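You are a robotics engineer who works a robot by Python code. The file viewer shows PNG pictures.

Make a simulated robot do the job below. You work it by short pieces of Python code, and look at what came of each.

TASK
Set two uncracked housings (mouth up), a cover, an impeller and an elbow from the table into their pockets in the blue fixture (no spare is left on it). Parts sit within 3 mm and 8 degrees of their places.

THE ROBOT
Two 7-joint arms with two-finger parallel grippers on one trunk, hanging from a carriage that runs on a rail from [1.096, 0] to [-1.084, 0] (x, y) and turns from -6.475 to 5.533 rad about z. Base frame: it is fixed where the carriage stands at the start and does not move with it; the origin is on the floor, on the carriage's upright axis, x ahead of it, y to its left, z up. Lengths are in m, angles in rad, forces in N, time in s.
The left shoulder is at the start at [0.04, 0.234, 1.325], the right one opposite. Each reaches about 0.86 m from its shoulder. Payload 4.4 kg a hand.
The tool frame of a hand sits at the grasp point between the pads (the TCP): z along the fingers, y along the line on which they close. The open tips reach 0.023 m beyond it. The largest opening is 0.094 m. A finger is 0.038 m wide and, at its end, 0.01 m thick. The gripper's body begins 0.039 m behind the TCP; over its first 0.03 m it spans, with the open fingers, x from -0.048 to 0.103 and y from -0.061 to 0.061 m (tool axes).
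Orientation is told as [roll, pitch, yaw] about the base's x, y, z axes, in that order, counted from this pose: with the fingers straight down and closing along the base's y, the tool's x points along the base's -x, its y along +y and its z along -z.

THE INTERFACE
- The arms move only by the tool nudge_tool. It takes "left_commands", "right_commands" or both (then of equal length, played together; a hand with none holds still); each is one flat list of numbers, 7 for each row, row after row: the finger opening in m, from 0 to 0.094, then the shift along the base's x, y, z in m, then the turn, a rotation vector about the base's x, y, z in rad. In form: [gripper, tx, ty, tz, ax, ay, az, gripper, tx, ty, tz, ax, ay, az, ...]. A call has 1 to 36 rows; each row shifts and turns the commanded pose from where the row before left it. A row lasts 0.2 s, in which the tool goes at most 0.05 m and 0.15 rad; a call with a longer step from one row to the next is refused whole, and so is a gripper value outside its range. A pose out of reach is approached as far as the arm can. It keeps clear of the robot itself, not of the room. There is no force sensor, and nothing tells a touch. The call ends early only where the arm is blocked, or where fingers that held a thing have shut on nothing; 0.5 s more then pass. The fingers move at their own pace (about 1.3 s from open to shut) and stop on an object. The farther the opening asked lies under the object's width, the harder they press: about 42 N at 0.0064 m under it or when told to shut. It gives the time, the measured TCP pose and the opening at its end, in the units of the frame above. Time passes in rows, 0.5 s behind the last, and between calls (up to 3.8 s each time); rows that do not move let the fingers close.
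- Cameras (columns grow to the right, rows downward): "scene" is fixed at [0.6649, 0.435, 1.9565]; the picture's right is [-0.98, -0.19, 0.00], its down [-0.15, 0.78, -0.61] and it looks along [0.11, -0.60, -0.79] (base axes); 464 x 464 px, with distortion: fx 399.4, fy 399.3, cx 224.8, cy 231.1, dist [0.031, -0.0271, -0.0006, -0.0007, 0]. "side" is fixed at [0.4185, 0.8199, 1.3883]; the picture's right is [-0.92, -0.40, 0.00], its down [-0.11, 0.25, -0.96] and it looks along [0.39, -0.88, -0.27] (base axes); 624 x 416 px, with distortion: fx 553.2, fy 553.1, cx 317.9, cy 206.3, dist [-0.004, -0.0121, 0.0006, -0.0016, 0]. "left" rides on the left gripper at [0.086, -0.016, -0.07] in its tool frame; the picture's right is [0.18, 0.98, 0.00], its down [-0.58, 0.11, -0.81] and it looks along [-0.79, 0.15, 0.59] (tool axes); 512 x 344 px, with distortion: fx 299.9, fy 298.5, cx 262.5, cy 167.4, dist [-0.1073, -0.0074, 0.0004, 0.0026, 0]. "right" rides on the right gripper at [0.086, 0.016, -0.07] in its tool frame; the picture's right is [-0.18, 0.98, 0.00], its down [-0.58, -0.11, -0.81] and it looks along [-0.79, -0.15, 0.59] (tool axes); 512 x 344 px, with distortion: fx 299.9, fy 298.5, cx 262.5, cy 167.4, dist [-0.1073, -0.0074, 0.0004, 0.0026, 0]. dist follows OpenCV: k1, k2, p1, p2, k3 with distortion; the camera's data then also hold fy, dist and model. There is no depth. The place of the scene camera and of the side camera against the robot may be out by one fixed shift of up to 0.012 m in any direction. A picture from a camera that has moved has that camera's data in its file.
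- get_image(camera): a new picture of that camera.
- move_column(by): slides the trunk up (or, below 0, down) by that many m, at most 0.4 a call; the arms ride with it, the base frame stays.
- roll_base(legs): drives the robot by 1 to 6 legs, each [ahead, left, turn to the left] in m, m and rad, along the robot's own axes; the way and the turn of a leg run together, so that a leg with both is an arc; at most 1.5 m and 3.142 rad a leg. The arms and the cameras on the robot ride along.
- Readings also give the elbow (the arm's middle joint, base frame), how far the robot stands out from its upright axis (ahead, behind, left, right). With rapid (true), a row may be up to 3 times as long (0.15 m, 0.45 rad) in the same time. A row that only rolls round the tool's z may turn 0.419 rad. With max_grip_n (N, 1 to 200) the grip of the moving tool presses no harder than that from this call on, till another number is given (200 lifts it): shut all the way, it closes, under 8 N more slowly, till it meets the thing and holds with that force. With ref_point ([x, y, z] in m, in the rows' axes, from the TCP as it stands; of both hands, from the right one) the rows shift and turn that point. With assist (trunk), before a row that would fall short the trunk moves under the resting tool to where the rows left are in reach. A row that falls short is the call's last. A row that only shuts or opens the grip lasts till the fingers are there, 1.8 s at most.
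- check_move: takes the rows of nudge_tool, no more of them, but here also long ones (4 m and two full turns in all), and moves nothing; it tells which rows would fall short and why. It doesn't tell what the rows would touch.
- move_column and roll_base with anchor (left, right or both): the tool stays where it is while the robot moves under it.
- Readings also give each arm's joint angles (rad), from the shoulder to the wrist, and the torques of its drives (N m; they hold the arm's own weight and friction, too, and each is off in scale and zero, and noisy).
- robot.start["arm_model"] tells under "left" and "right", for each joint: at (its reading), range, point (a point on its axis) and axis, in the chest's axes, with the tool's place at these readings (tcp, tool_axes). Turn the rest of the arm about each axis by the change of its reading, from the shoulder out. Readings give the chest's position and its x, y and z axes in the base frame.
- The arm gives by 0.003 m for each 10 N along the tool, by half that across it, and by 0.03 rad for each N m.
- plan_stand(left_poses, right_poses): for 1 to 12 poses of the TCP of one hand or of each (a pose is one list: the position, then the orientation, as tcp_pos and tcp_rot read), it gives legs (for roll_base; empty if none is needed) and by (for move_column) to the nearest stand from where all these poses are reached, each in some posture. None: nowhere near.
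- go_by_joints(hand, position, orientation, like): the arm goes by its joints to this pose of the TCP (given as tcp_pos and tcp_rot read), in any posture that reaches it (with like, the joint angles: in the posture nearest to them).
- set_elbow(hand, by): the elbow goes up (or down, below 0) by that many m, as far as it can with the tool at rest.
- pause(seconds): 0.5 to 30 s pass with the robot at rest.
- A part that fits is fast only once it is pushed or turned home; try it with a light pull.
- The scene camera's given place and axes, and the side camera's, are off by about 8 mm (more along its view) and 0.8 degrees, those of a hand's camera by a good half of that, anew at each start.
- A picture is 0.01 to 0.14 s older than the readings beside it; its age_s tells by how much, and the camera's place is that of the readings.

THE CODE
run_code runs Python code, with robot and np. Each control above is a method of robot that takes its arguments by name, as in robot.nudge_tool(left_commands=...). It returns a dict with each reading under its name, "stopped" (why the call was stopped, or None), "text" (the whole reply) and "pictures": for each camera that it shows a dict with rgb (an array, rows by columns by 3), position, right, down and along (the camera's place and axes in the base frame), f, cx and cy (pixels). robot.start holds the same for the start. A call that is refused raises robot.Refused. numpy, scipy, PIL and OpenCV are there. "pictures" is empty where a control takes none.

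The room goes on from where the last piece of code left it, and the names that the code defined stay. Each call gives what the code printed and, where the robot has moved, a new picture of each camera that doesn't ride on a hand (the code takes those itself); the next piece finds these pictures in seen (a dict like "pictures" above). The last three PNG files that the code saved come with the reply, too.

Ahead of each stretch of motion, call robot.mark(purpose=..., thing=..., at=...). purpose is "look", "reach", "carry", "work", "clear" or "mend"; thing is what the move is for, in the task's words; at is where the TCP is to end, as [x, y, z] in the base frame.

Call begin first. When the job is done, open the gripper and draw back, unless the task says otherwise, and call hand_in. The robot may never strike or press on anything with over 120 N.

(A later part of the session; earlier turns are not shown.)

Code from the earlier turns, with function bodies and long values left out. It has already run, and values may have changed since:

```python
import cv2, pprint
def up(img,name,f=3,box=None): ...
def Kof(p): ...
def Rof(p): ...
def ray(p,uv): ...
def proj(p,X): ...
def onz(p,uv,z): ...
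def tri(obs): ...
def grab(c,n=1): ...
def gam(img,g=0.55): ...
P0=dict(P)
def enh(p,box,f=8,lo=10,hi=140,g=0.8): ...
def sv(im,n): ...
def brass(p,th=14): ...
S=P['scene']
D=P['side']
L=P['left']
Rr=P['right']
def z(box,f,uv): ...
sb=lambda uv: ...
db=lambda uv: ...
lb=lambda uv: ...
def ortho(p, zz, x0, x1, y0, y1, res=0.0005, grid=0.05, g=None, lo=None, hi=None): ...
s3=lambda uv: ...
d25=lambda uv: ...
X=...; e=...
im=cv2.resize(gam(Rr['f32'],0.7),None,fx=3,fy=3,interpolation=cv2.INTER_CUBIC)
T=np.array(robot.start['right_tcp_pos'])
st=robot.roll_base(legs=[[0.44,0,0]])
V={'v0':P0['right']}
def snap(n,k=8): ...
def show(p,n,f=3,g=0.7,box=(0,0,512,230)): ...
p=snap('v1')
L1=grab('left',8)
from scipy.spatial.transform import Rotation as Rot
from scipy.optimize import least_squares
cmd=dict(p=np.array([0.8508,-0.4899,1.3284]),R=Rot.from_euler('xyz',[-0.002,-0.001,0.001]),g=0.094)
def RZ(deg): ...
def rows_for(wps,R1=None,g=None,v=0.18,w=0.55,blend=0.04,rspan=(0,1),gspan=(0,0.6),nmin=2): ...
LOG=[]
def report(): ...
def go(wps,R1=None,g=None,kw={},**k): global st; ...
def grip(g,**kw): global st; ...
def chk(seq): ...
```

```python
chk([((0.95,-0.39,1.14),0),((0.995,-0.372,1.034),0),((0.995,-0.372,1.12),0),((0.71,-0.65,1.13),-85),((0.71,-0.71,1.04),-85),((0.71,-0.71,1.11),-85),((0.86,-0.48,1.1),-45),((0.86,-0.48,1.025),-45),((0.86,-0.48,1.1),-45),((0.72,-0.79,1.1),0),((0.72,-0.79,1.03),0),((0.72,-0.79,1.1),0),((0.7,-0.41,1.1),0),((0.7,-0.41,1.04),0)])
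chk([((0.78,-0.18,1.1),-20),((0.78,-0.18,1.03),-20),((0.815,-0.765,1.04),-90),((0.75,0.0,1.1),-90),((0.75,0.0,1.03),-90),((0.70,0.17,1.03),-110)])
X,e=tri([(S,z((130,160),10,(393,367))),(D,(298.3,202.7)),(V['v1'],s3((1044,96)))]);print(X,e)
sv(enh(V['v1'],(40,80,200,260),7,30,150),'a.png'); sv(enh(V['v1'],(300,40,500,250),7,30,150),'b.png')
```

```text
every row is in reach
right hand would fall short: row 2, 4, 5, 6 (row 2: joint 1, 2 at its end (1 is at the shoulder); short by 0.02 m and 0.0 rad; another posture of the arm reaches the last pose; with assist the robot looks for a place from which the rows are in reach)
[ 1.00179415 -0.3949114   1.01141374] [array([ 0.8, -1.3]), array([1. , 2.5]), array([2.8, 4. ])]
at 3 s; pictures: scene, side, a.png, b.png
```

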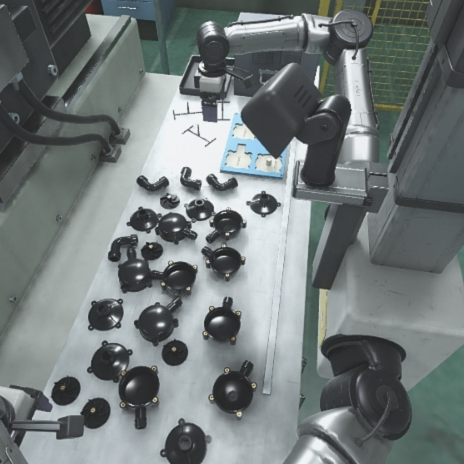

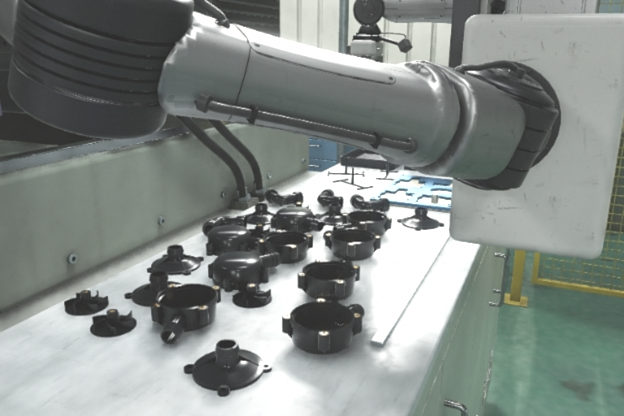

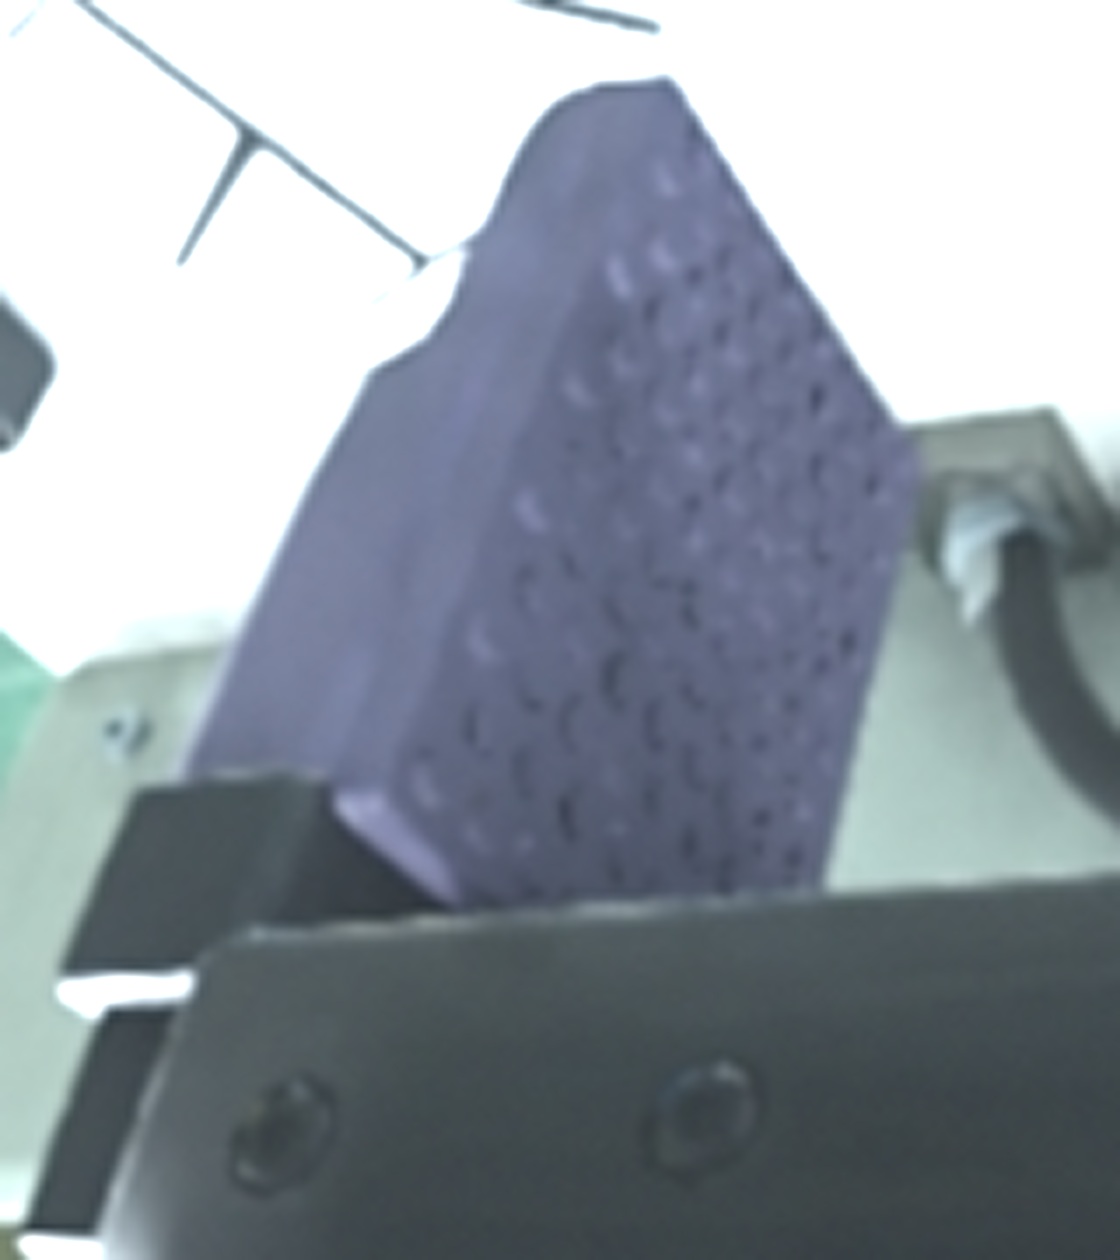

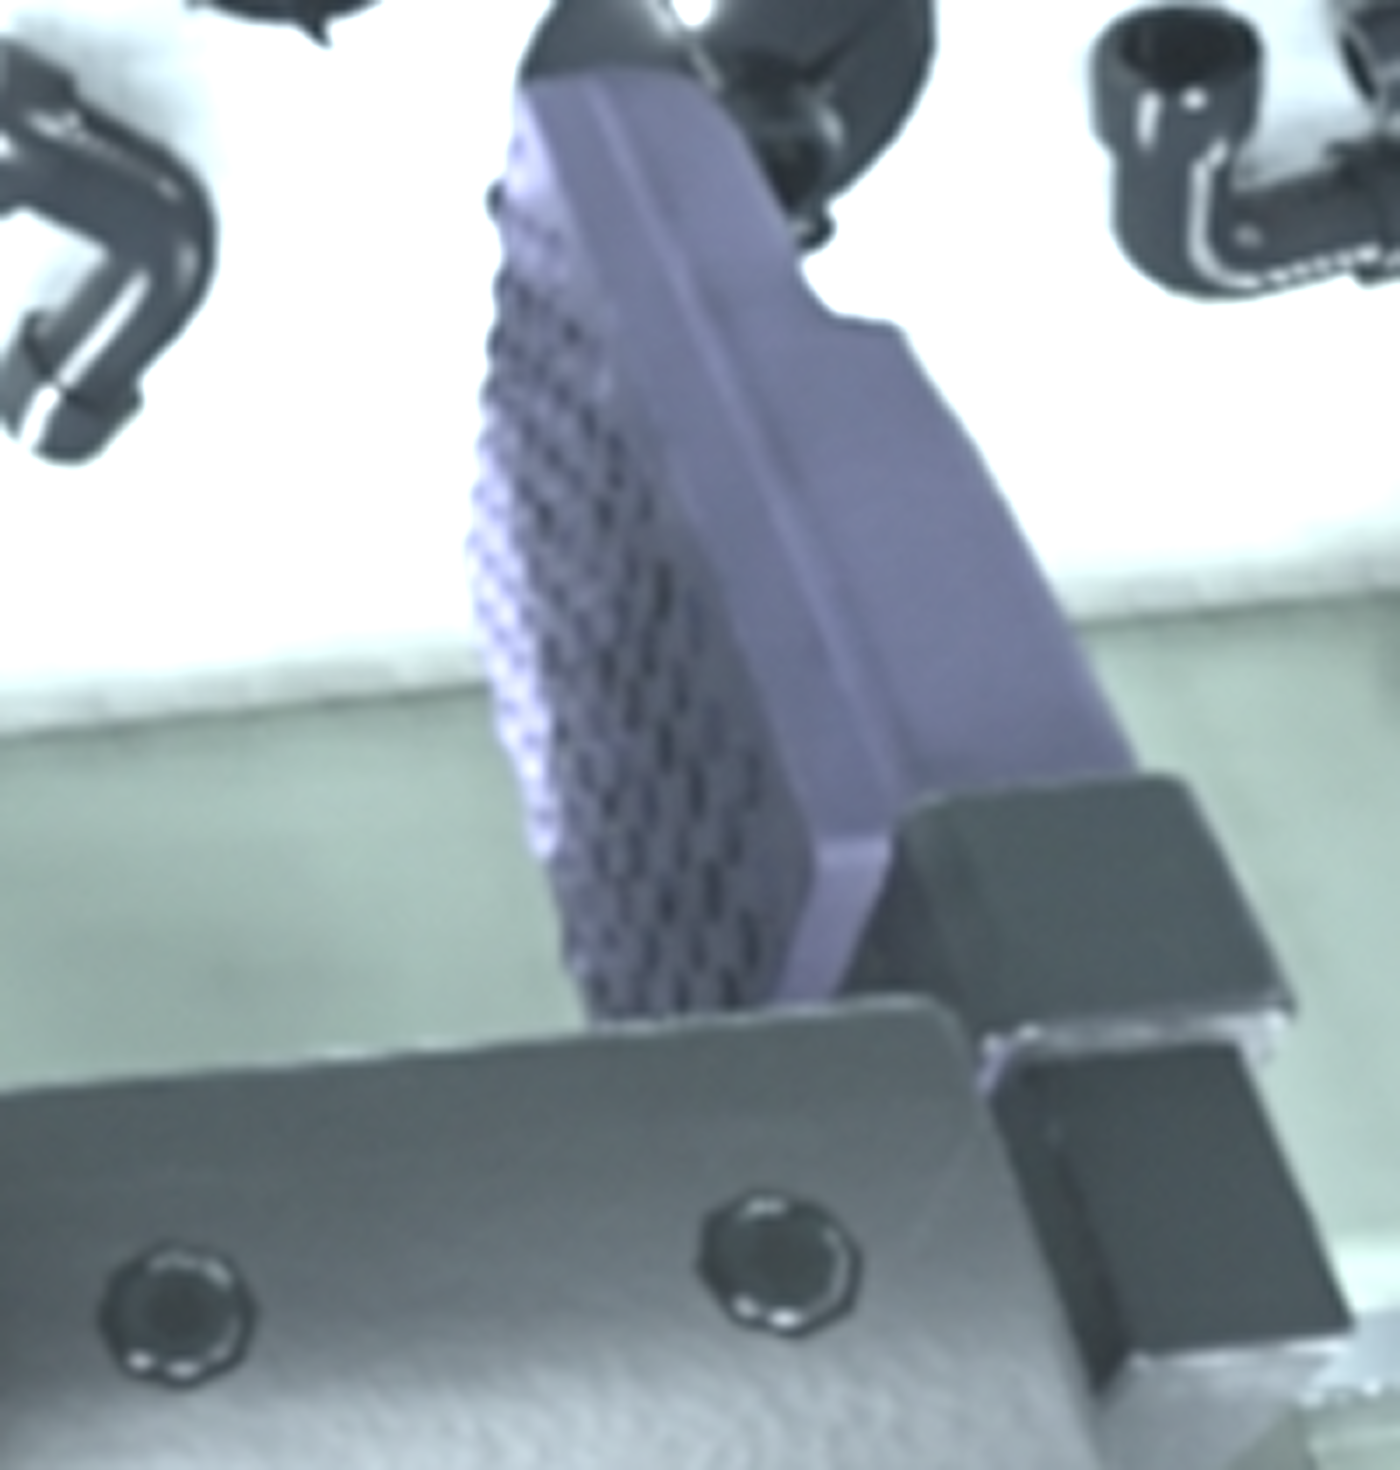

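```python
robot.mark(purpose='reach',thing='impeller',at=[1.0,-0.392,1.03])
go([(0.958,-0.405,1.125)],RZ(0),g=0.05,v=0.17)
p=snap('v2'); show(p,'a.png'); print(p['position'],p['along'])
```

```text
t 5.4 stopped None tcp [ 0.9585 -0.4045  1.125 ] err mm [0.5 0.5 0. ] rot [-0.002  0.001  0.   ] cmdrot [0. 0. 0.] open 0.0501
  q [-0.915, 2.293, 0.449, 1.698, 1.986, -0.974, 0.478] tau [12.59, 6.77, 4.75, -2.05, 0.13, -0.07, 0.05] elbow [0.7014, -0.505, 1.4625] chest [0.438, 0.0005, 1.3245]
[ 0.8743 -0.3882  1.1942] [ 0.7923 -0.1493 -0.5915]
at 5 s; pictures: scene, side, a.png
```

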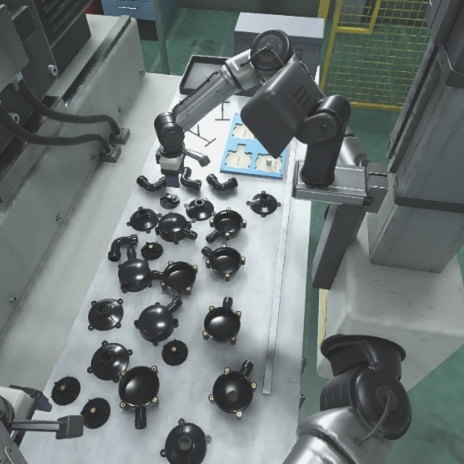

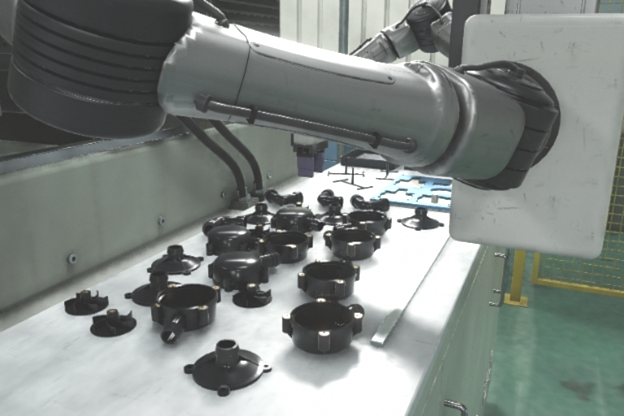

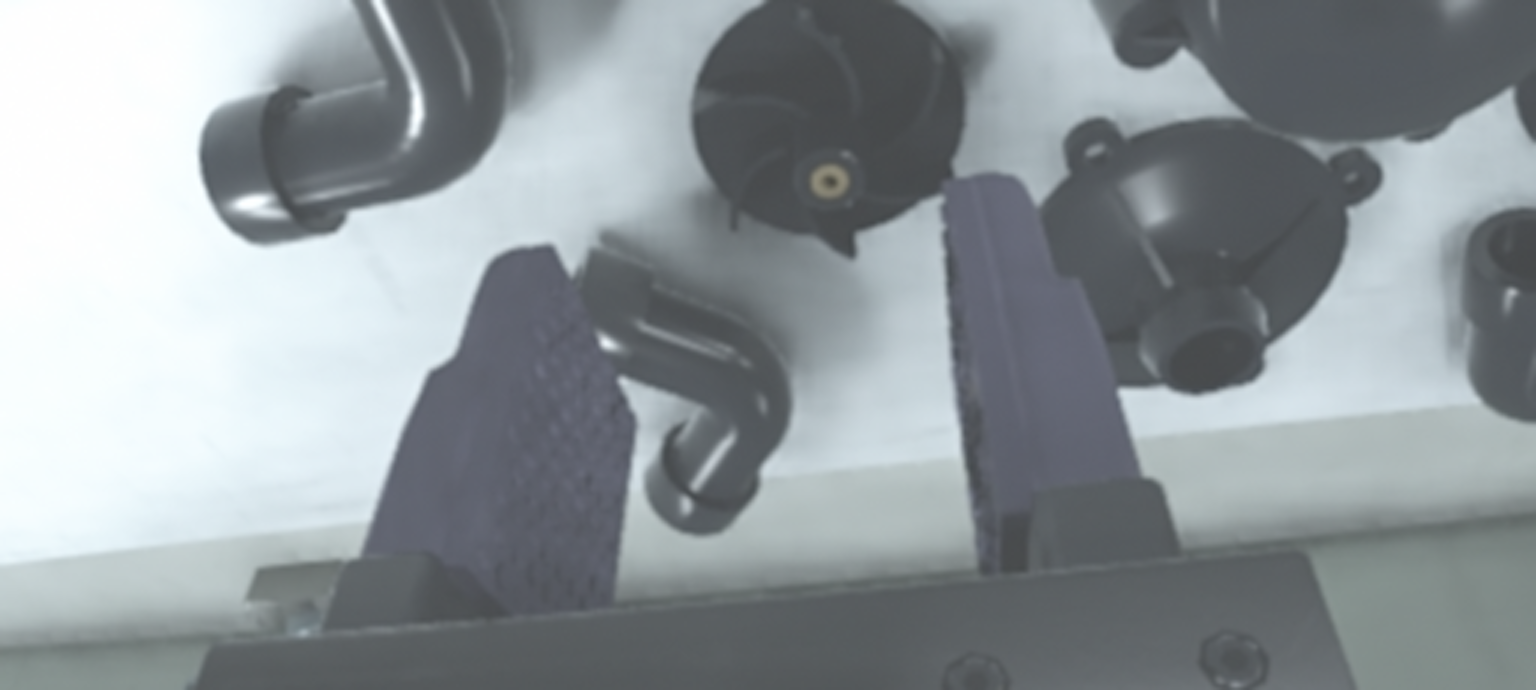

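```python
T0=np.diag([-1.,1,-1])
def orth(M): u,_,v=np.linalg.svd(M); return u@v
MR=orth(np.array([[-0.185,0.9828,0],[-0.5809,-0.1092,-0.8066],[-0.7926,-0.1494,0.5911]])); Mp=np.array([0.0857,0.016,-0.07])
def toolpose(p):
    t1,r1=p['tcp']; R1=Rot.from_euler('xyz',r1).as_matrix()@T0
    R2=Rof(p).T@MR; t2=np.array(p['position'])-R2@Mp
    return (t1+t2)/2, orth(R1+R2)
def mk(p,pos,R):
    q={k:v for k,v in p.items()}; q['position']=pos; q['right'],q['down'],q['along']=R; return q
def rv2m(v): return Rot.from_rotvec(v).as_matrix()
CAL=dict(m=np.zeros(6),S=np.zeros(6),D=np.zeros(6),L=np.zeros(6))
FIX=dict(S=S,D=D,L=L)
def toolcam(C=None):
    C=C or CAL; m=C['m']; return mk(V['v0'],Mp+m[:3],rv2m(m[3:])@MR)
def tool(n,C=None):
    C=C or CAL; p=V[n]
    if 'tp' not in p: p['tp']=toolpose(p)
    t,R=p['tp']; e=C.get(n,np.zeros(6)); return t+e[:3],rv2m(e[3:])@R
def cam(n,C=None):
    C=C or CAL
    if n in FIX: p=FIX[n]; e=C[n]; return mk(p,np.array(p['position'])+e[:3],rv2m(e[3:])@Rof(p))
    t,R=tool(n,C); m=C['m']
    return mk(V[n],t+R@(Mp+m[:3]),rv2m(m[3:])@MR@R.T)
fa=lambda uv:z((40,80),7,uv); fb=lambda uv:z((300,40),7,uv)
FING=[((1,-1,0.094),fa((669,76))),((-1,-1,0.094),fa((925,455))),((1,1,0.094),fb((519,82))),((-1,1,0.094),fb((470,540))),
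      ((1,-1,0.05),s3((553,245))),((-1,-1,0.05),s3((638,415))),((1,1,0.05),s3((944,179)))]
SYM=[(fa((385,792)),fb((820,842))),(fa((282,1132)),fb((779,1263))),(fa((703,1118)),fb((178,1314))),(fa((372,372)),fb((900,326))),(s3((430,371)),s3((1080,280)))]
r0=lambda uv:(511-z((132,124),5,uv)[0],343-z((132,124),5,uv)[1])
OBS=dict(
 h1a=dict(S=sb((1017,721)),D=db((1086,661)),L=lb((431,291))),
 h1b=dict(S=sb((1229,843)),D=db((1308,751)),L=lb((460,50))),
 h1c=dict(S=sb((1113,1074)),D=db((1105,861)),L=lb((756,171))),
 h1d=dict(S=sb((893,940)),D=db((880,760))),
 h2a=dict(S=sb((893,227)),D=db((1072,428))),
 h2b=dict(S=sb((1108,268)),D=db((1295,463))),
 h2c=dict(S=sb((1066,470)),D=db((1203,549)),L=lb((153,267))),
 h2d=dict(S=sb((843,427)),D=db((972,505)),L=lb((228,478))),
 h6a=dict(S=sb((431,709)),D=db((455,586))),
 h6c=dict(S=sb((184,997)),D=db((100,690)),L=lb((947,883))),
 f1=dict(S=z((212,105),12,(848,868)),D=z((360,160),10,(915,487)),v0=r0((670,652))),
 f2=dict(S=z((212,105),12,(97,773)),D=z((360,160),10,(103,387)),v0=r0((556,256))),
 f3=dict(S=z((212,105),12,(937,163)),D=z((360,160),10,(1097,212)),v0=r0((1503,502))),
 s1=dict(S=z((212,105),12,(832,843)),D=z((360,160),10,(893,463)),v0=r0((686,619))),
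 pin=dict(S=z((212,105),12,(686,655)),D=z((360,160),10,(752,343)),v0=r0((815,473))),
 imp1=dict(S=z((130,160),10,(393,367)),D=(298.3,202.7),v1=s3((1044,96)),v2=s3((829,182))),
 imp2=dict(S=z((130,160),10,(207,863)),D=(259.5,224.8),v1=s3((1478,57))),
 lugA=dict(S=z((130,160),10,(296,553)),v1=s3((1168,84)),v2=s3((1094,146))),
 lugB=dict(S=z((130,160),10,(183,712)),v1=s3((1303,102)),v2=s3((1355,177))),
 bolt=dict(S=s3((177,655)),D=d25((404,552)),v1=s3((1517,412))),
 spr1=dict(S=s3((616,437)),v0=s3((604,548)),v1=s3((289,39))),
 spr2=dict(S=s3((648,416)),v0=s3((672,561)),v1=s3((412,68))),
)
OBS['spr1']['S'],OBS['spr2']['S']=OBS['spr2']['S'],OBS['spr1']['S']
PTS={}
def BA(verbose=True):
    views=sorted({k for o in OBS.values() for k in o if k not in FIX}); names=list(OBS); keys=['m','S','D','L']+views
    sig=dict(m=[.003]*3+[.005]*3,S=[.008]*3+[.01]*3,D=[.008]*3+[.01]*3,L=[.003]*3+[.005]*3)
    sg=np.concatenate([sig.get(k,[.0004]*3+[.001]*3) for k in keys]+[[.0005,.0005,.0005]])
    x0=np.concatenate([CAL.get(k,np.zeros(6)) for k in keys]+[np.zeros(3)]+[tri([(cam(k),uv) for k,uv in OBS[n].items()])[0] for n in names])
    nk=len(sg)
    def un(x): return {k:x[6*i:6*i+6] for i,k in enumerate(keys)},x[nk-3:nk],x[nk:].reshape(-1,3)
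    def res(x,det=False):
        C,fg,X=un(x); r=[x[:nk]/sg]; d={}
        for k in keys[1:]:
            ii=[i for i,n in enumerate(names) if k in OBS[n]]
            e=proj(cam(k,C),X[ii])-np.array([OBS[names[i]][k] for i in ii]); r.append(e.ravel()/0.4)
            for i,ee in zip(ii,e): d.setdefault(names[i],{})[k]=np.round(ee,1).tolist()
        tc=toolcam(C)
        e=proj(tc,[[a*(0.019+fg[0]),b*(o/2+fg[1]),0.023+fg[2]] for (a,b,o),uv in FING])-np.array([uv for _,uv in FING]); r.append(e.ravel()/0.7); d['fing']=np.round(e,1).tolist()
        es=[]
        for ua,ub in SYM:
            o=tc['position']; da=ray(tc,ua)[0]*[1,-1,1]; db_=ray(tc,ub)[0]
            es.append((np.arctan2(da[2],-da[0])-np.arctan2(db_[2],-db_[0]))*300)
        r.append(np.array(es)/0.7); d['sym']=np.round(es,1)
        return d if det else np.concatenate(r)
    so=least_squares(res,x0,loss='soft_l1',f_scale=2,x_scale=0.001)
    C,fg,X=un(so.x); CAL.update(C); PTS.update(dict(zip(names,X)))
    sd=np.sqrt(np.diag(np.linalg.inv(so.jac.T@so.jac))); d=res(so.x,True)
    for i,k in enumerate(keys): print(k,np.round(C[k]*1e3,1),'+-',np.round(sd[6*i:6*i+6]*1e3,1))
    print('fg',np.round(fg*1e3,2),d['fing'],d['sym'])
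    for i,n in enumerate(names):
        if verbose is True or n in (verbose or []) or np.abs(list(d[n].values())).max()>1.0: print(n,np.round(X[i],4),np.round(sd[nk+3*i:nk+3*i+3]*1e3,1),d[n])
BA()
sv(enh(V['v2'],(215,0,345,100),10,20,80),'a.png')
```

```text
m [-1.2  3.4 -4.1 -0.1  4.3  3.5] +- [0.8 0.3 1.  2.3 2.2 1.1]
S [-5.9 -0.2  1.8 -8.2 -6.3 -7.7] +- [5.4 3.9 4.7 3.7 4.2 2.9]
D [-3.6 -4.5  3.8 -3.5 -6.5 -8.8] +- [3.5 4.2 4.9 3.8 2.5 4.4]
L [-0.4 -0.6 -0.7  3.6 -1.6 -0.1] +- [2.2 2.3 2.4 3.9 3.4 3.4]
v0 [-0.   0.  -0.1  0.1  0.4  0.5] +- [0.4 0.4 0.4 1.  1.  1. ]
v1 [ 0.1  0.2  0.3  0.5 -0.4 -0.5] +- [0.4 0.4 0.4 0.9 1.  1. ]
v2 [-0.1 -0.2 -0.2 -0.3  0.2  0.1] +- [0.4 0.4 0.4 1.  1.  1. ]
fg [-1.29  0.55  0.1 ] [[0.5, -0.8], [-1.1, -0.7], [0.4, 0.2], [0.1, 2.6], [0.4, -0.8], [-0.2, 0.4], [-0.4, 0.3]] [0.2 1.3 0.3 0.1 0.3]
h1a [0.7104 0.1202 1.0376] [1.8 2.3 3.1] {'S': [0.0, 0.0], 'D': [-0.0, 0.0], 'L': [-0.0, 0.0]}
h1b [0.645  0.1424 1.0359] [1.8 2.3 3.3] {'S': [0.5, -0.1], 'D': [-0.3, 0.0], 'L': [-0.0, -0.0]}
h1c [0.6689 0.2085 1.0357] [1.9 2.2 3.4] {'S': [-0.1, 0.2], 'D': [-0.2, -0.1], 'L': [-0.1, -0.3]}
h1d [0.7346 0.1854 1.0365] [1.9 2.4 3.3] {'S': [-0.4, 0.1], 'D': [0.3, -0.0]}
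h2a [ 0.7769 -0.0274  1.0366] [1.7 2.5 2.7] {'S': [-0.2, 0.1], 'D': [0.1, -0.0]}
h2b [ 0.7069 -0.0254  1.0368] [1.6 2.6 2.8] {'S': [-0.0, 0.0], 'D': [0.0, -0.0]}
h2c [0.709  0.0423 1.0369] [1.7 2.6 3. ] {'S': [0.0, -0.2], 'D': [0.1, -0.0], 'L': [0.2, 0.0]}
h2d [0.7778 0.0413 1.0383] [1.8 2.5 2.9] {'S': [0.1, -0.2], 'D': [0.1, 0.1], 'L': [0.2, 0.1]}
h6a [0.8764 0.1473 1.0411] [2.1 2.3 3.1] {'S': [-0.1, 0.0], 'D': [0.0, -0.0]}
h6c [0.9194 0.2346 1.0423] [2.4 2.2 3.2] {'S': [-0.1, 0.2], 'D': [0.1, 0.1], 'L': [-0.2, 0.3]}
f1 [ 0.6379 -0.5613  1.0081] [1.5 1.2 2.2] {'S': [0.4, 0.9], 'D': [-0.0, 0.0], 'v0': [-0.2, 0.3]}
f2 [ 0.8544 -0.5602  1.0143] [1.6 1.5 2.1] {'S': [-0.1, -0.1], 'D': [-0.1, -0.2], 'v0': [0.0, -0.3]}
f3 [ 0.6406 -0.8914  1.0092] [2.  3.3 3.1] {'S': [-0.1, 0.2], 'D': [0.2, 0.0], 'v0': [-0.0, 0.1]}
s1 [ 0.6454 -0.5682  1.013 ] [1.5 1.2 2.2] {'S': [-0.1, 0.2], 'D': [-0.2, -0.4], 'v0': [-0.1, -0.2]}
pin [ 0.6936 -0.6269  1.025 ] [1.6 1.5 2.2] {'S': [0.0, -0.1], 'D': [0.0, 0.1], 'v0': [0.0, 0.1]}
imp1 [ 0.9893 -0.3991  1.026 ] [1.4 0.6 2. ] {'S': [-0.1, -1.0], 'D': [0.5, 0.9], 'v1': [0.2, -0.0], 'v2': [0.0, 0.1]}
imp2 [ 0.9903 -0.1991  1.0262] [1.3 1.2 1.9] {'S': [0.0, -0.9], 'D': [0.2, 1.0], 'v1': [0.2, 0.2]}
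lugA [ 1.0067 -0.3354  1.    ] [1.5 0.8 2.2] {'S': [-0.1, -0.1], 'v1': [0.1, 0.1], 'v2': [-0.0, -0.1]}
lugB [ 1.0234 -0.2673  1.0017] [1.5 1.1 2. ] {'S': [-0.4, -0.4], 'v1': [0.3, 0.1], 'v2': [-0.1, -0.2]}
bolt [ 1.1937 -0.1235  1.0737] [2.2 1.7 2.2] {'S': [8.8, 28.2], 'D': [-0.8, -16.2], 'v1': [-0.4, -0.0]}
spr1 [ 0.9029 -0.7361  1.0008] [1.4 1.8 2.5] {'S': [-0.2, -0.5], 'v0': [0.0, -0.1], 'v1': [0.1, -0.1]}
spr2 [ 0.9322 -0.6855  1.0008] [1.4 1.7 2.6] {'S': [-0.0, 0.4], 'v0': [0.4, -0.1], 'v1': [-0.3, 0.1]}
at 5 s; pictures: a.png
```

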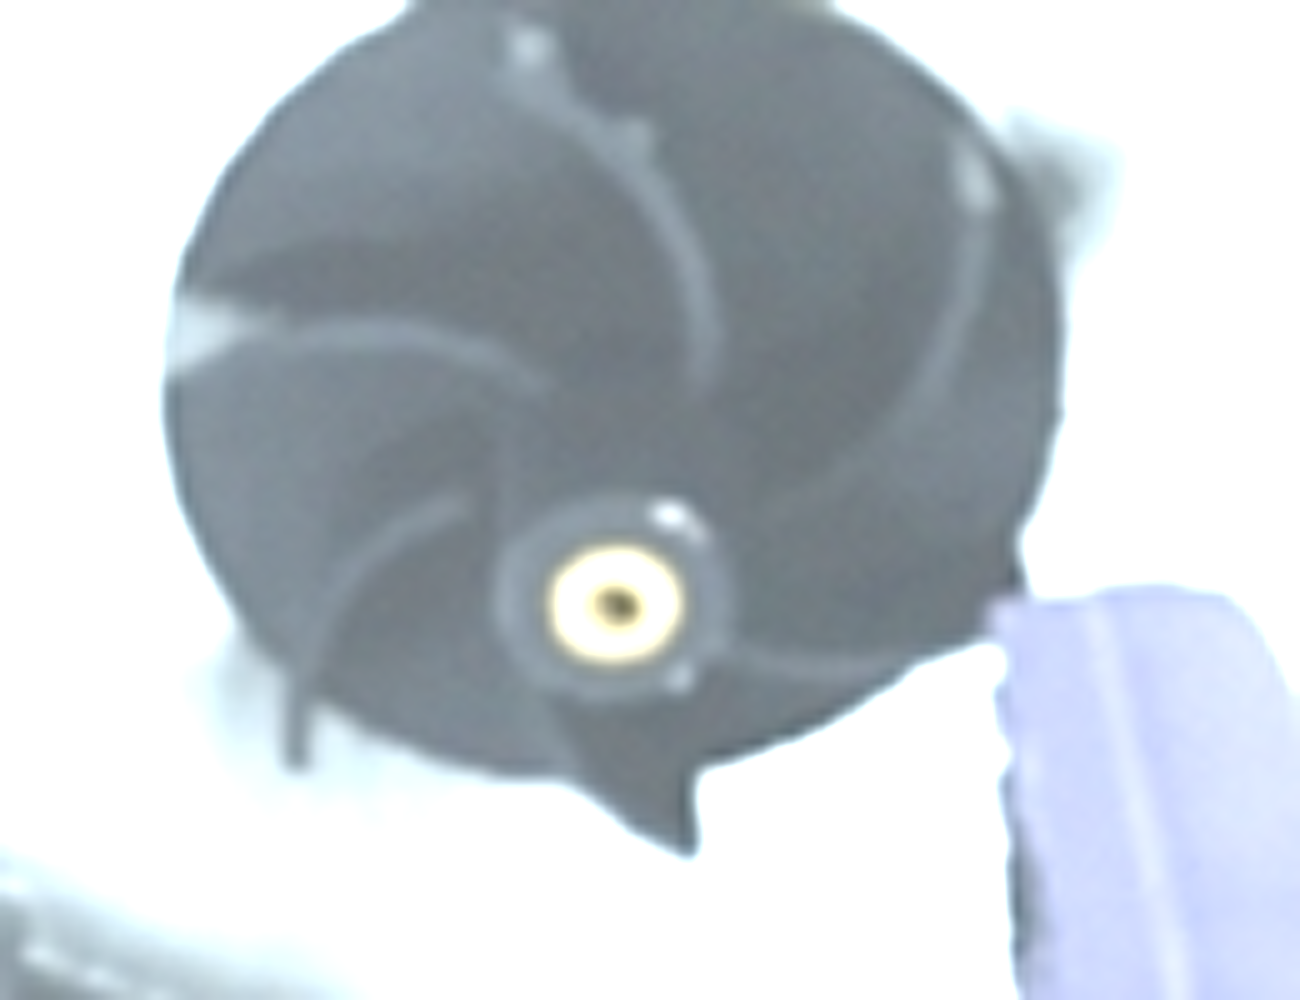

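```python
del OBS['bolt']['v1']; FING.pop(3)
BA()
c2=cam('v2'); ia=lambda uv:z((215,0),10,uv)
h=PTS['imp1']
edge=[ia(u) for u in [(400,12),(300,85),(215,195),(165,400),(200,560),(250,635),(380,735),(500,775),(800,745),(1050,460),(1062,320),(1000,150),(900,52)]]
for zz in [0.995,0.998,1.001,1.004]:
    X=onz(c2,edge,zz)[:,:2]; so=least_squares(lambda a:np.linalg.norm(X-a[:2],axis=1)-a[2],[*h[:2],0.03]); print(zz,np.round(so.x,4),np.round(so.fun*1e3,1))
tips=[ia(u) for u in [(692,855),(296,768),(530,45),(965,150),(180,370)]]
for zz in [1.01,1.013,1.016,1.019]: print(zz,np.round(np.linalg.norm(onz(c2,tips,zz)[:,:2]-h[:2],axis=1),4))
print('hub r',np.linalg.norm(onz(c2,[ia((495,600)),ia((737,600))],h[2])[:,:2]-h[:2],axis=1))
```

```text
m [-0.6  3.2 -4.1  1.6  2.5  3.9] +- [0.8 0.3 1.  2.3 2.2 1.1]
S [ -9.4  -0.7   6.3  -6.3  -3.5 -10.3] +- [5.3 3.8 4.8 3.7 4.1 2.8]
D [ 0.4 -2.7  5.5 -0.9 -9.9  2.6] +- [3.4 4.1 4.9 3.8 2.5 4. ]
L [ 0.9 -0.1 -1.6  0.6 -1.1  0.7] +- [2.2 2.3 2.4 3.6 3.3 3.4]
v0 [ 0.   0.  -0.1 -0.   0.3  0.4] +- [0.4 0.4 0.4 1.  1.  1. ]
v1 [ 0.   0.   0.2  0.4 -0.3 -0.3] +- [0.4 0.4 0.4 0.9 1.  1. ]
v2 [-0.1 -0.1 -0.2 -0.2  0.1  0. ] +- [0.4 0.4 0.4 1.  1.  1. ]
fg [-0.95  0.59  0.09] [[0.3, -0.9], [-0.7, 0.0], [0.3, 0.4], [0.3, -0.9], [-0.0, 1.2], [-0.4, 0.4]] [-0.   1.2  0.3 -0.2  0. ]
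h1a [0.7102 0.1206 1.0371] [1.7 2.1 2.9] {'S': [-0.0, 0.0], 'D': [0.0, 0.0], 'L': [-0.0, 0.1]}
h1b [0.6445 0.1432 1.0364] [1.8 2.2 3.1] {'S': [0.4, -0.1], 'D': [-0.2, 0.0], 'L': [-0.0, 0.0]}
h1c [0.6685 0.209  1.0356] [1.8 2.  3.1] {'S': [-0.1, 0.0], 'D': [-0.1, -0.1], 'L': [0.0, -0.2]}
h1d [0.7345 0.1858 1.0356] [1.9 2.2 3. ] {'S': [-0.4, 0.1], 'D': [0.2, -0.0]}
h2a [ 0.7772 -0.0281  1.0353] [1.6 2.3 2.5] {'S': [-0.2, 0.1], 'D': [0.2, -0.0]}
h2b [ 0.7067 -0.0253  1.0367] [1.6 2.4 2.6] {'S': [-0.1, 0.0], 'D': [0.1, -0.0]}
h2c [0.7088 0.0427 1.0366] [1.7 2.3 2.8] {'S': [-0.0, -0.1], 'D': [0.1, 0.0], 'L': [0.1, 0.1]}
h2d [0.778  0.0411 1.037 ] [1.7 2.2 2.7] {'S': [0.1, -0.1], 'D': [0.0, 0.0], 'L': [0.1, 0.1]}
h6a [0.8774 0.1465 1.0379] [2.  2.2 2.8] {'S': [0.1, -0.0], 'D': [-0.1, 0.0]}
h6c [0.9209 0.2342 1.0387] [2.1 2.1 2.9] {'S': [0.2, 0.1], 'D': [-0.2, -0.0], 'L': [-0.2, -0.0]}
f1 [ 0.637  -0.5604  1.0101] [1.5 1.2 2.2] {'S': [0.5, 0.6], 'D': [-0.0, 0.1], 'v0': [-0.1, 0.4]}
f2 [ 0.854  -0.5593  1.0151] [1.6 1.5 2.2] {'S': [-0.1, 0.1], 'D': [-0.2, -0.7], 'v0': [-0.1, -0.5]}
f3 [ 0.6394 -0.8879  1.0123] [2.  3.3 3.1] {'S': [0.0, 0.0], 'D': [0.1, 0.2], 'v0': [0.0, 0.2]}
s1 [ 0.6446 -0.5672  1.0149] [1.5 1.2 2.2] {'S': [-0.1, 0.0], 'D': [-0.2, -0.3], 'v0': [-0.0, -0.2]}
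pin [ 0.6929 -0.6258  1.0266] [1.6 1.5 2.2] {'S': [0.1, -0.1], 'D': [0.0, 0.1], 'v0': [0.0, 0.1]}
imp1 [ 0.9897 -0.3989  1.0252] [1.3 0.6 1.9] {'S': [-0.2, -0.4], 'D': [0.2, 0.2], 'v1': [-0.1, -0.0], 'v2': [0.1, 0.0]}
imp2 [ 0.9903 -0.1982  1.0252] [1.3 1.1 1.8] {'S': [0.2, -0.1], 'D': [-0.0, 0.1], 'v1': [0.0, 0.1]}
lugA [ 1.0061 -0.3353  1.0009] [1.5 0.8 2.2] {'S': [0.1, 0.1], 'v1': [0.1, 0.1], 'v2': [-0.0, -0.0]}
lugB [ 1.0228 -0.2672  1.0024] [1.4 1.  1.9] {'S': [-0.1, -0.1], 'v1': [0.3, 0.1], 'v2': [-0.1, -0.1]}
bolt [ 1.3371 -0.2953  0.9643] [4.  3.9 4.1] {'S': [-0.1, 0.0], 'D': [0.0, 0.0]}
spr1 [ 0.9028 -0.7349  1.0024] [1.4 1.8 2.5] {'S': [-0.3, -0.4], 'v0': [-0.0, -0.1], 'v1': [0.1, -0.2]}
spr2 [ 0.9319 -0.6844  1.0025] [1.4 1.7 2.6] {'S': [-0.1, 0.4], 'v0': [0.4, 0.0], 'v1': [-0.3, 0.1]}
0.995 [ 0.9934 -0.3991  0.0334] [ 0.5  0.1 -0.3 -0.6  0.   0.2  0.2  0.1  0.2 -0.4 -0.2  0.1  0.1]
0.998 [ 0.9916 -0.3989  0.033 ] [ 0.5  0.1 -0.3 -0.6  0.   0.2  0.2  0.1  0.2 -0.3 -0.2  0.1  0.1]
1.001 [ 0.9898 -0.3987  0.0325] [ 0.5  0.1 -0.3 -0.6  0.   0.2  0.2  0.1  0.2 -0.3 -0.2  0.1  0.1]
1.004 [ 0.9881 -0.3985  0.032 ] [ 0.5  0.1 -0.3 -0.5  0.   0.2  0.2  0.1  0.2 -0.3 -0.2  0.1  0.1]
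1.01 [0.0334 0.0335 0.0318 0.0329 0.0307]
1.013 [0.031  0.0318 0.0331 0.0337 0.0309]
1.016 [0.0287 0.0301 0.0345 0.0345 0.0312]
1.019 [0.0263 0.0284 0.0358 0.0354 0.0316]
hub r [0.00800718 0.0080514 ]
at 5 s; pictures: none, as the robot has not moved
```

```python
tgt=np.array([0.9893,-0.3991,1.0388])
robot.mark(purpose='reach',thing='impeller',at=tgt.tolist())
go([tgt+[0,0,0.035],tgt],g=0.036,v=0.08,blend=0.03)
p=snap('v3'); show(p,'a.png'); print(proj(cam('v3'),PTS['imp1'])); sv(enh(p,(190,60,340,210),8,20,130),'b.png')
```

```text
t 7.4 stopped None tcp [ 0.9899 -0.3994  1.0389] err mm [ 0.6 -0.3  0.1] rot [-0.002  0.001  0.   ] cmdrot [0. 0. 0.] open 0.0362
  q [-1.161, 2.412, 0.459, 1.517, 2.047, -0.813, 0.419] tau [14.81, 3.74, 4.15, -2.14, 0.13, -0.17, 0.08] elbow [0.7542, -0.4686, 1.4127] chest [0.438, 0.0005, 1.3249]
[[254.85877495 118.91515868]]
at 7 s; pictures: scene, side, a.png, b.png
```

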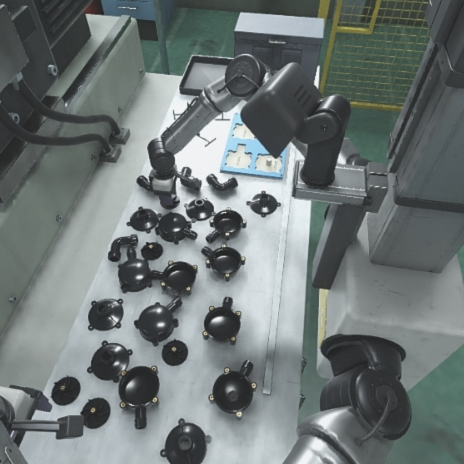

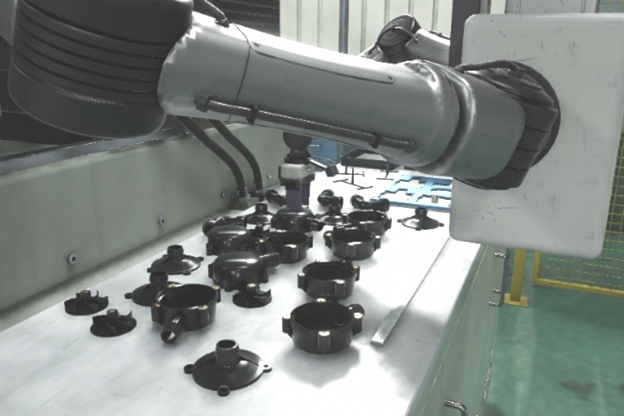

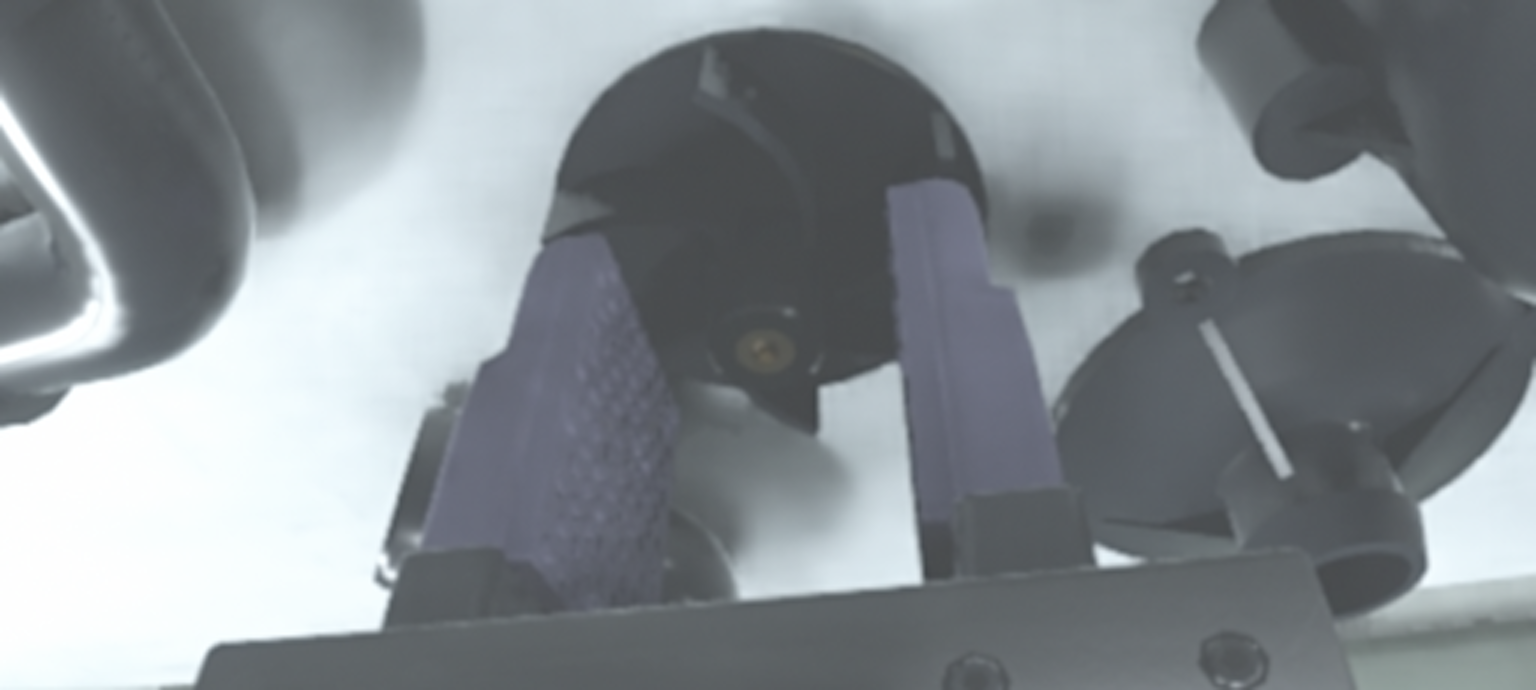

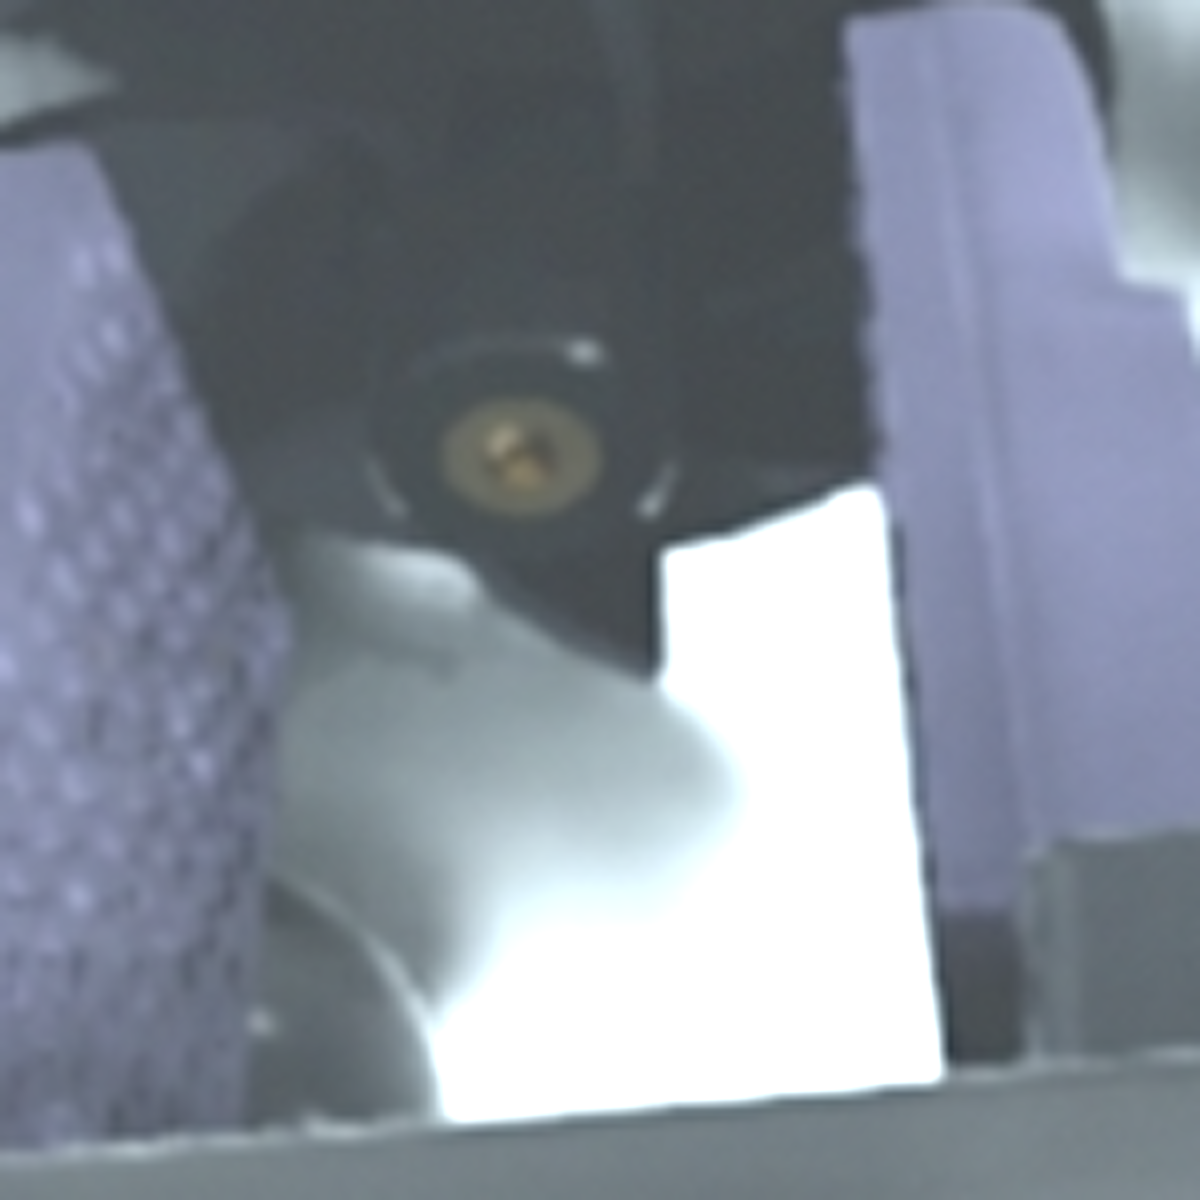

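```python
OBS['imp1']['v3']=z((190,60),8,(521,456))
OBS['vane']=dict(v1=s3((1040,139)),v2=ia((692,855)),v3=z((190,60),8,(660,688)))
FING+= [((1,-1,0.0362),z((190,60),8,(90,143))),((1,1,0.0362),z((190,60),8,(843,18))),((-1,-1,0.0362),z((190,60),8,(293,620)))]
BA(['imp1','vane'])
grip(0.0,max_grip_n=25)
p=snap('v4'); show(p,'a.png')
```

```text
m [-0.9  3.1 -3.9  0.8  1.9  3.8] +- [0.7 0.3 0.9 1.9 1.9 1. ]
S [-9.2 -0.5  6.  -6.1 -3.5 -9.9] +- [5.3 3.7 4.8 3.7 4.1 2.7]
D [ 0.5 -2.7  5.9 -0.  -9.7  3.1] +- [3.4 4.  4.9 3.7 2.4 4. ]
L [ 1.   0.1 -1.8  0.4 -1.5  0.6] +- [2.2 2.3 2.5 3.6 3.3 3.4]
v0 [ 0.   0.  -0.1 -0.1  0.3  0.3] +- [0.4 0.4 0.4 1.  1.  1. ]
v1 [ 0.1  0.1  0.2  0.5 -0.4 -0.1] +- [0.4 0.4 0.4 0.9 1.  1. ]
v2 [-0.3  0.  -0.2 -0.1  0.2  0.1] +- [0.4 0.3 0.4 1.  1.  1. ]
v3 [ 0.2 -0.2  0.1 -0.1  0.1 -0.1] +- [0.4 0.3 0.4 1.  1.  1. ]
fg [-1.    0.45  0.09] [[0.3, -1.1], [-0.8, -0.1], [0.2, 0.2], [0.4, -1.1], [0.1, 1.1], [-0.6, 0.2], [-0.0, -0.0], [0.3, 0.4], [-0.2, 0.2]] [ 0.1  1.3  0.3 -0.2  0.1]
imp1 [ 0.99   -0.399   1.0239] [1.2 0.4 1.5] {'S': [-0.1, -0.4], 'D': [0.3, 0.3], 'v1': [-0.5, -0.2], 'v2': [-0.3, -0.3], 'v3': [0.4, 0.3]}
vane [ 1.0186 -0.3967  1.0155] [1.7 0.5 1.8] {'v1': [1.0, 0.4], 'v2': [0.4, 0.2], 'v3': [-0.5, -0.3]}
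t 9.0 stopped None tcp [ 0.9899 -0.3994  1.039 ] err mm [ 0.6 -0.3  0.2] rot [-0.002  0.001  0.   ] cmdrot [0. 0. 0.] open 0.0147
  q [-1.161, 2.41, 0.459, 1.517, 2.047, -0.813, 0.419] tau [14.19, 3.68, 3.98, -2.6, 0.16, -0.13, 0.02] elbow [0.7539, -0.4726, 1.416] chest [0.438, 0.0005, 1.3249]
at 9 s; pictures: scene, side, a.png
```

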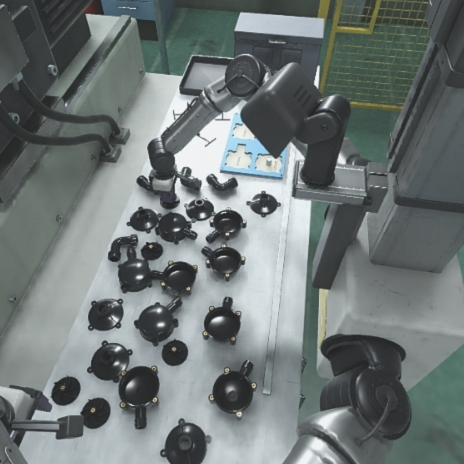

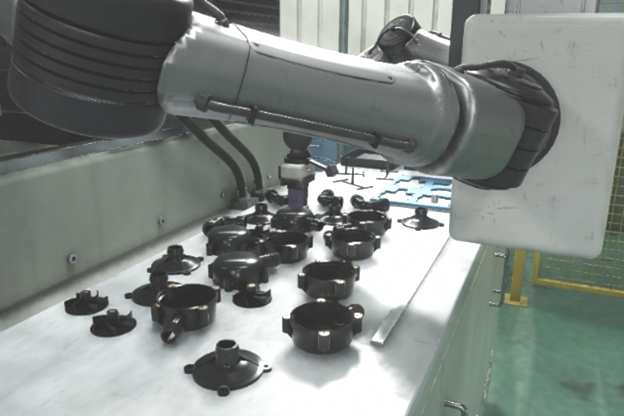

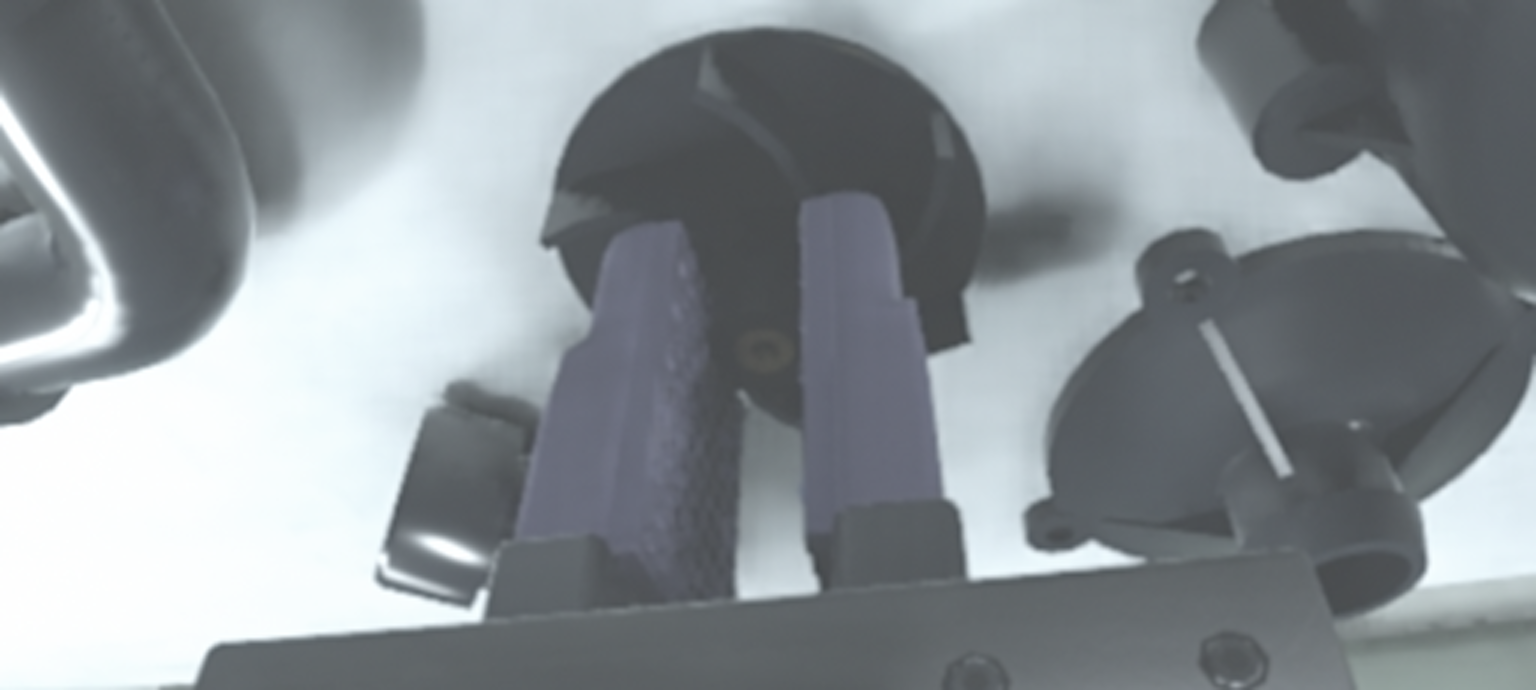

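```python
robot.mark(purpose='carry',thing='impeller',at=[0.695,-0.725,1.047])
go([cmd['p']+[0,0,0.10],(0.795,-0.615,1.135)],RZ(-55),v=0.18,blend=0.06,rspan=(0.15,1))
p=snap('v5'); show(p,'a.png',3,1.0)
sv(ortho(cam('v5'),1.013,0.62,0.88,-0.91,-0.55,0.0003,0.02,1.3),'b.png')
sv(ortho(cam('v0'),1.013,0.62,0.88,-0.91,-0.55,0.0003,0.02,1.3),'c.png')
```

```text
t 12.0 stopped None tcp [ 0.7958 -0.6141  1.1351] err mm [0.8 0.9 0.1] rot [-0.001  0.    -0.959] cmdrot [ 0.    0.   -0.96] open 0.0147
  q [-0.079, 2.004, -0.473, 1.758, 1.965, -0.986, 0.939] tau [5.54, 20.05, 4.98, -2.69, 0.21, -0.19, 0.06] elbow [0.5165, -0.5808, 1.4699] chest [0.4384, 0.0004, 1.3244]
at 12 s; pictures: scene, side, a.png, b.png, c.png
```

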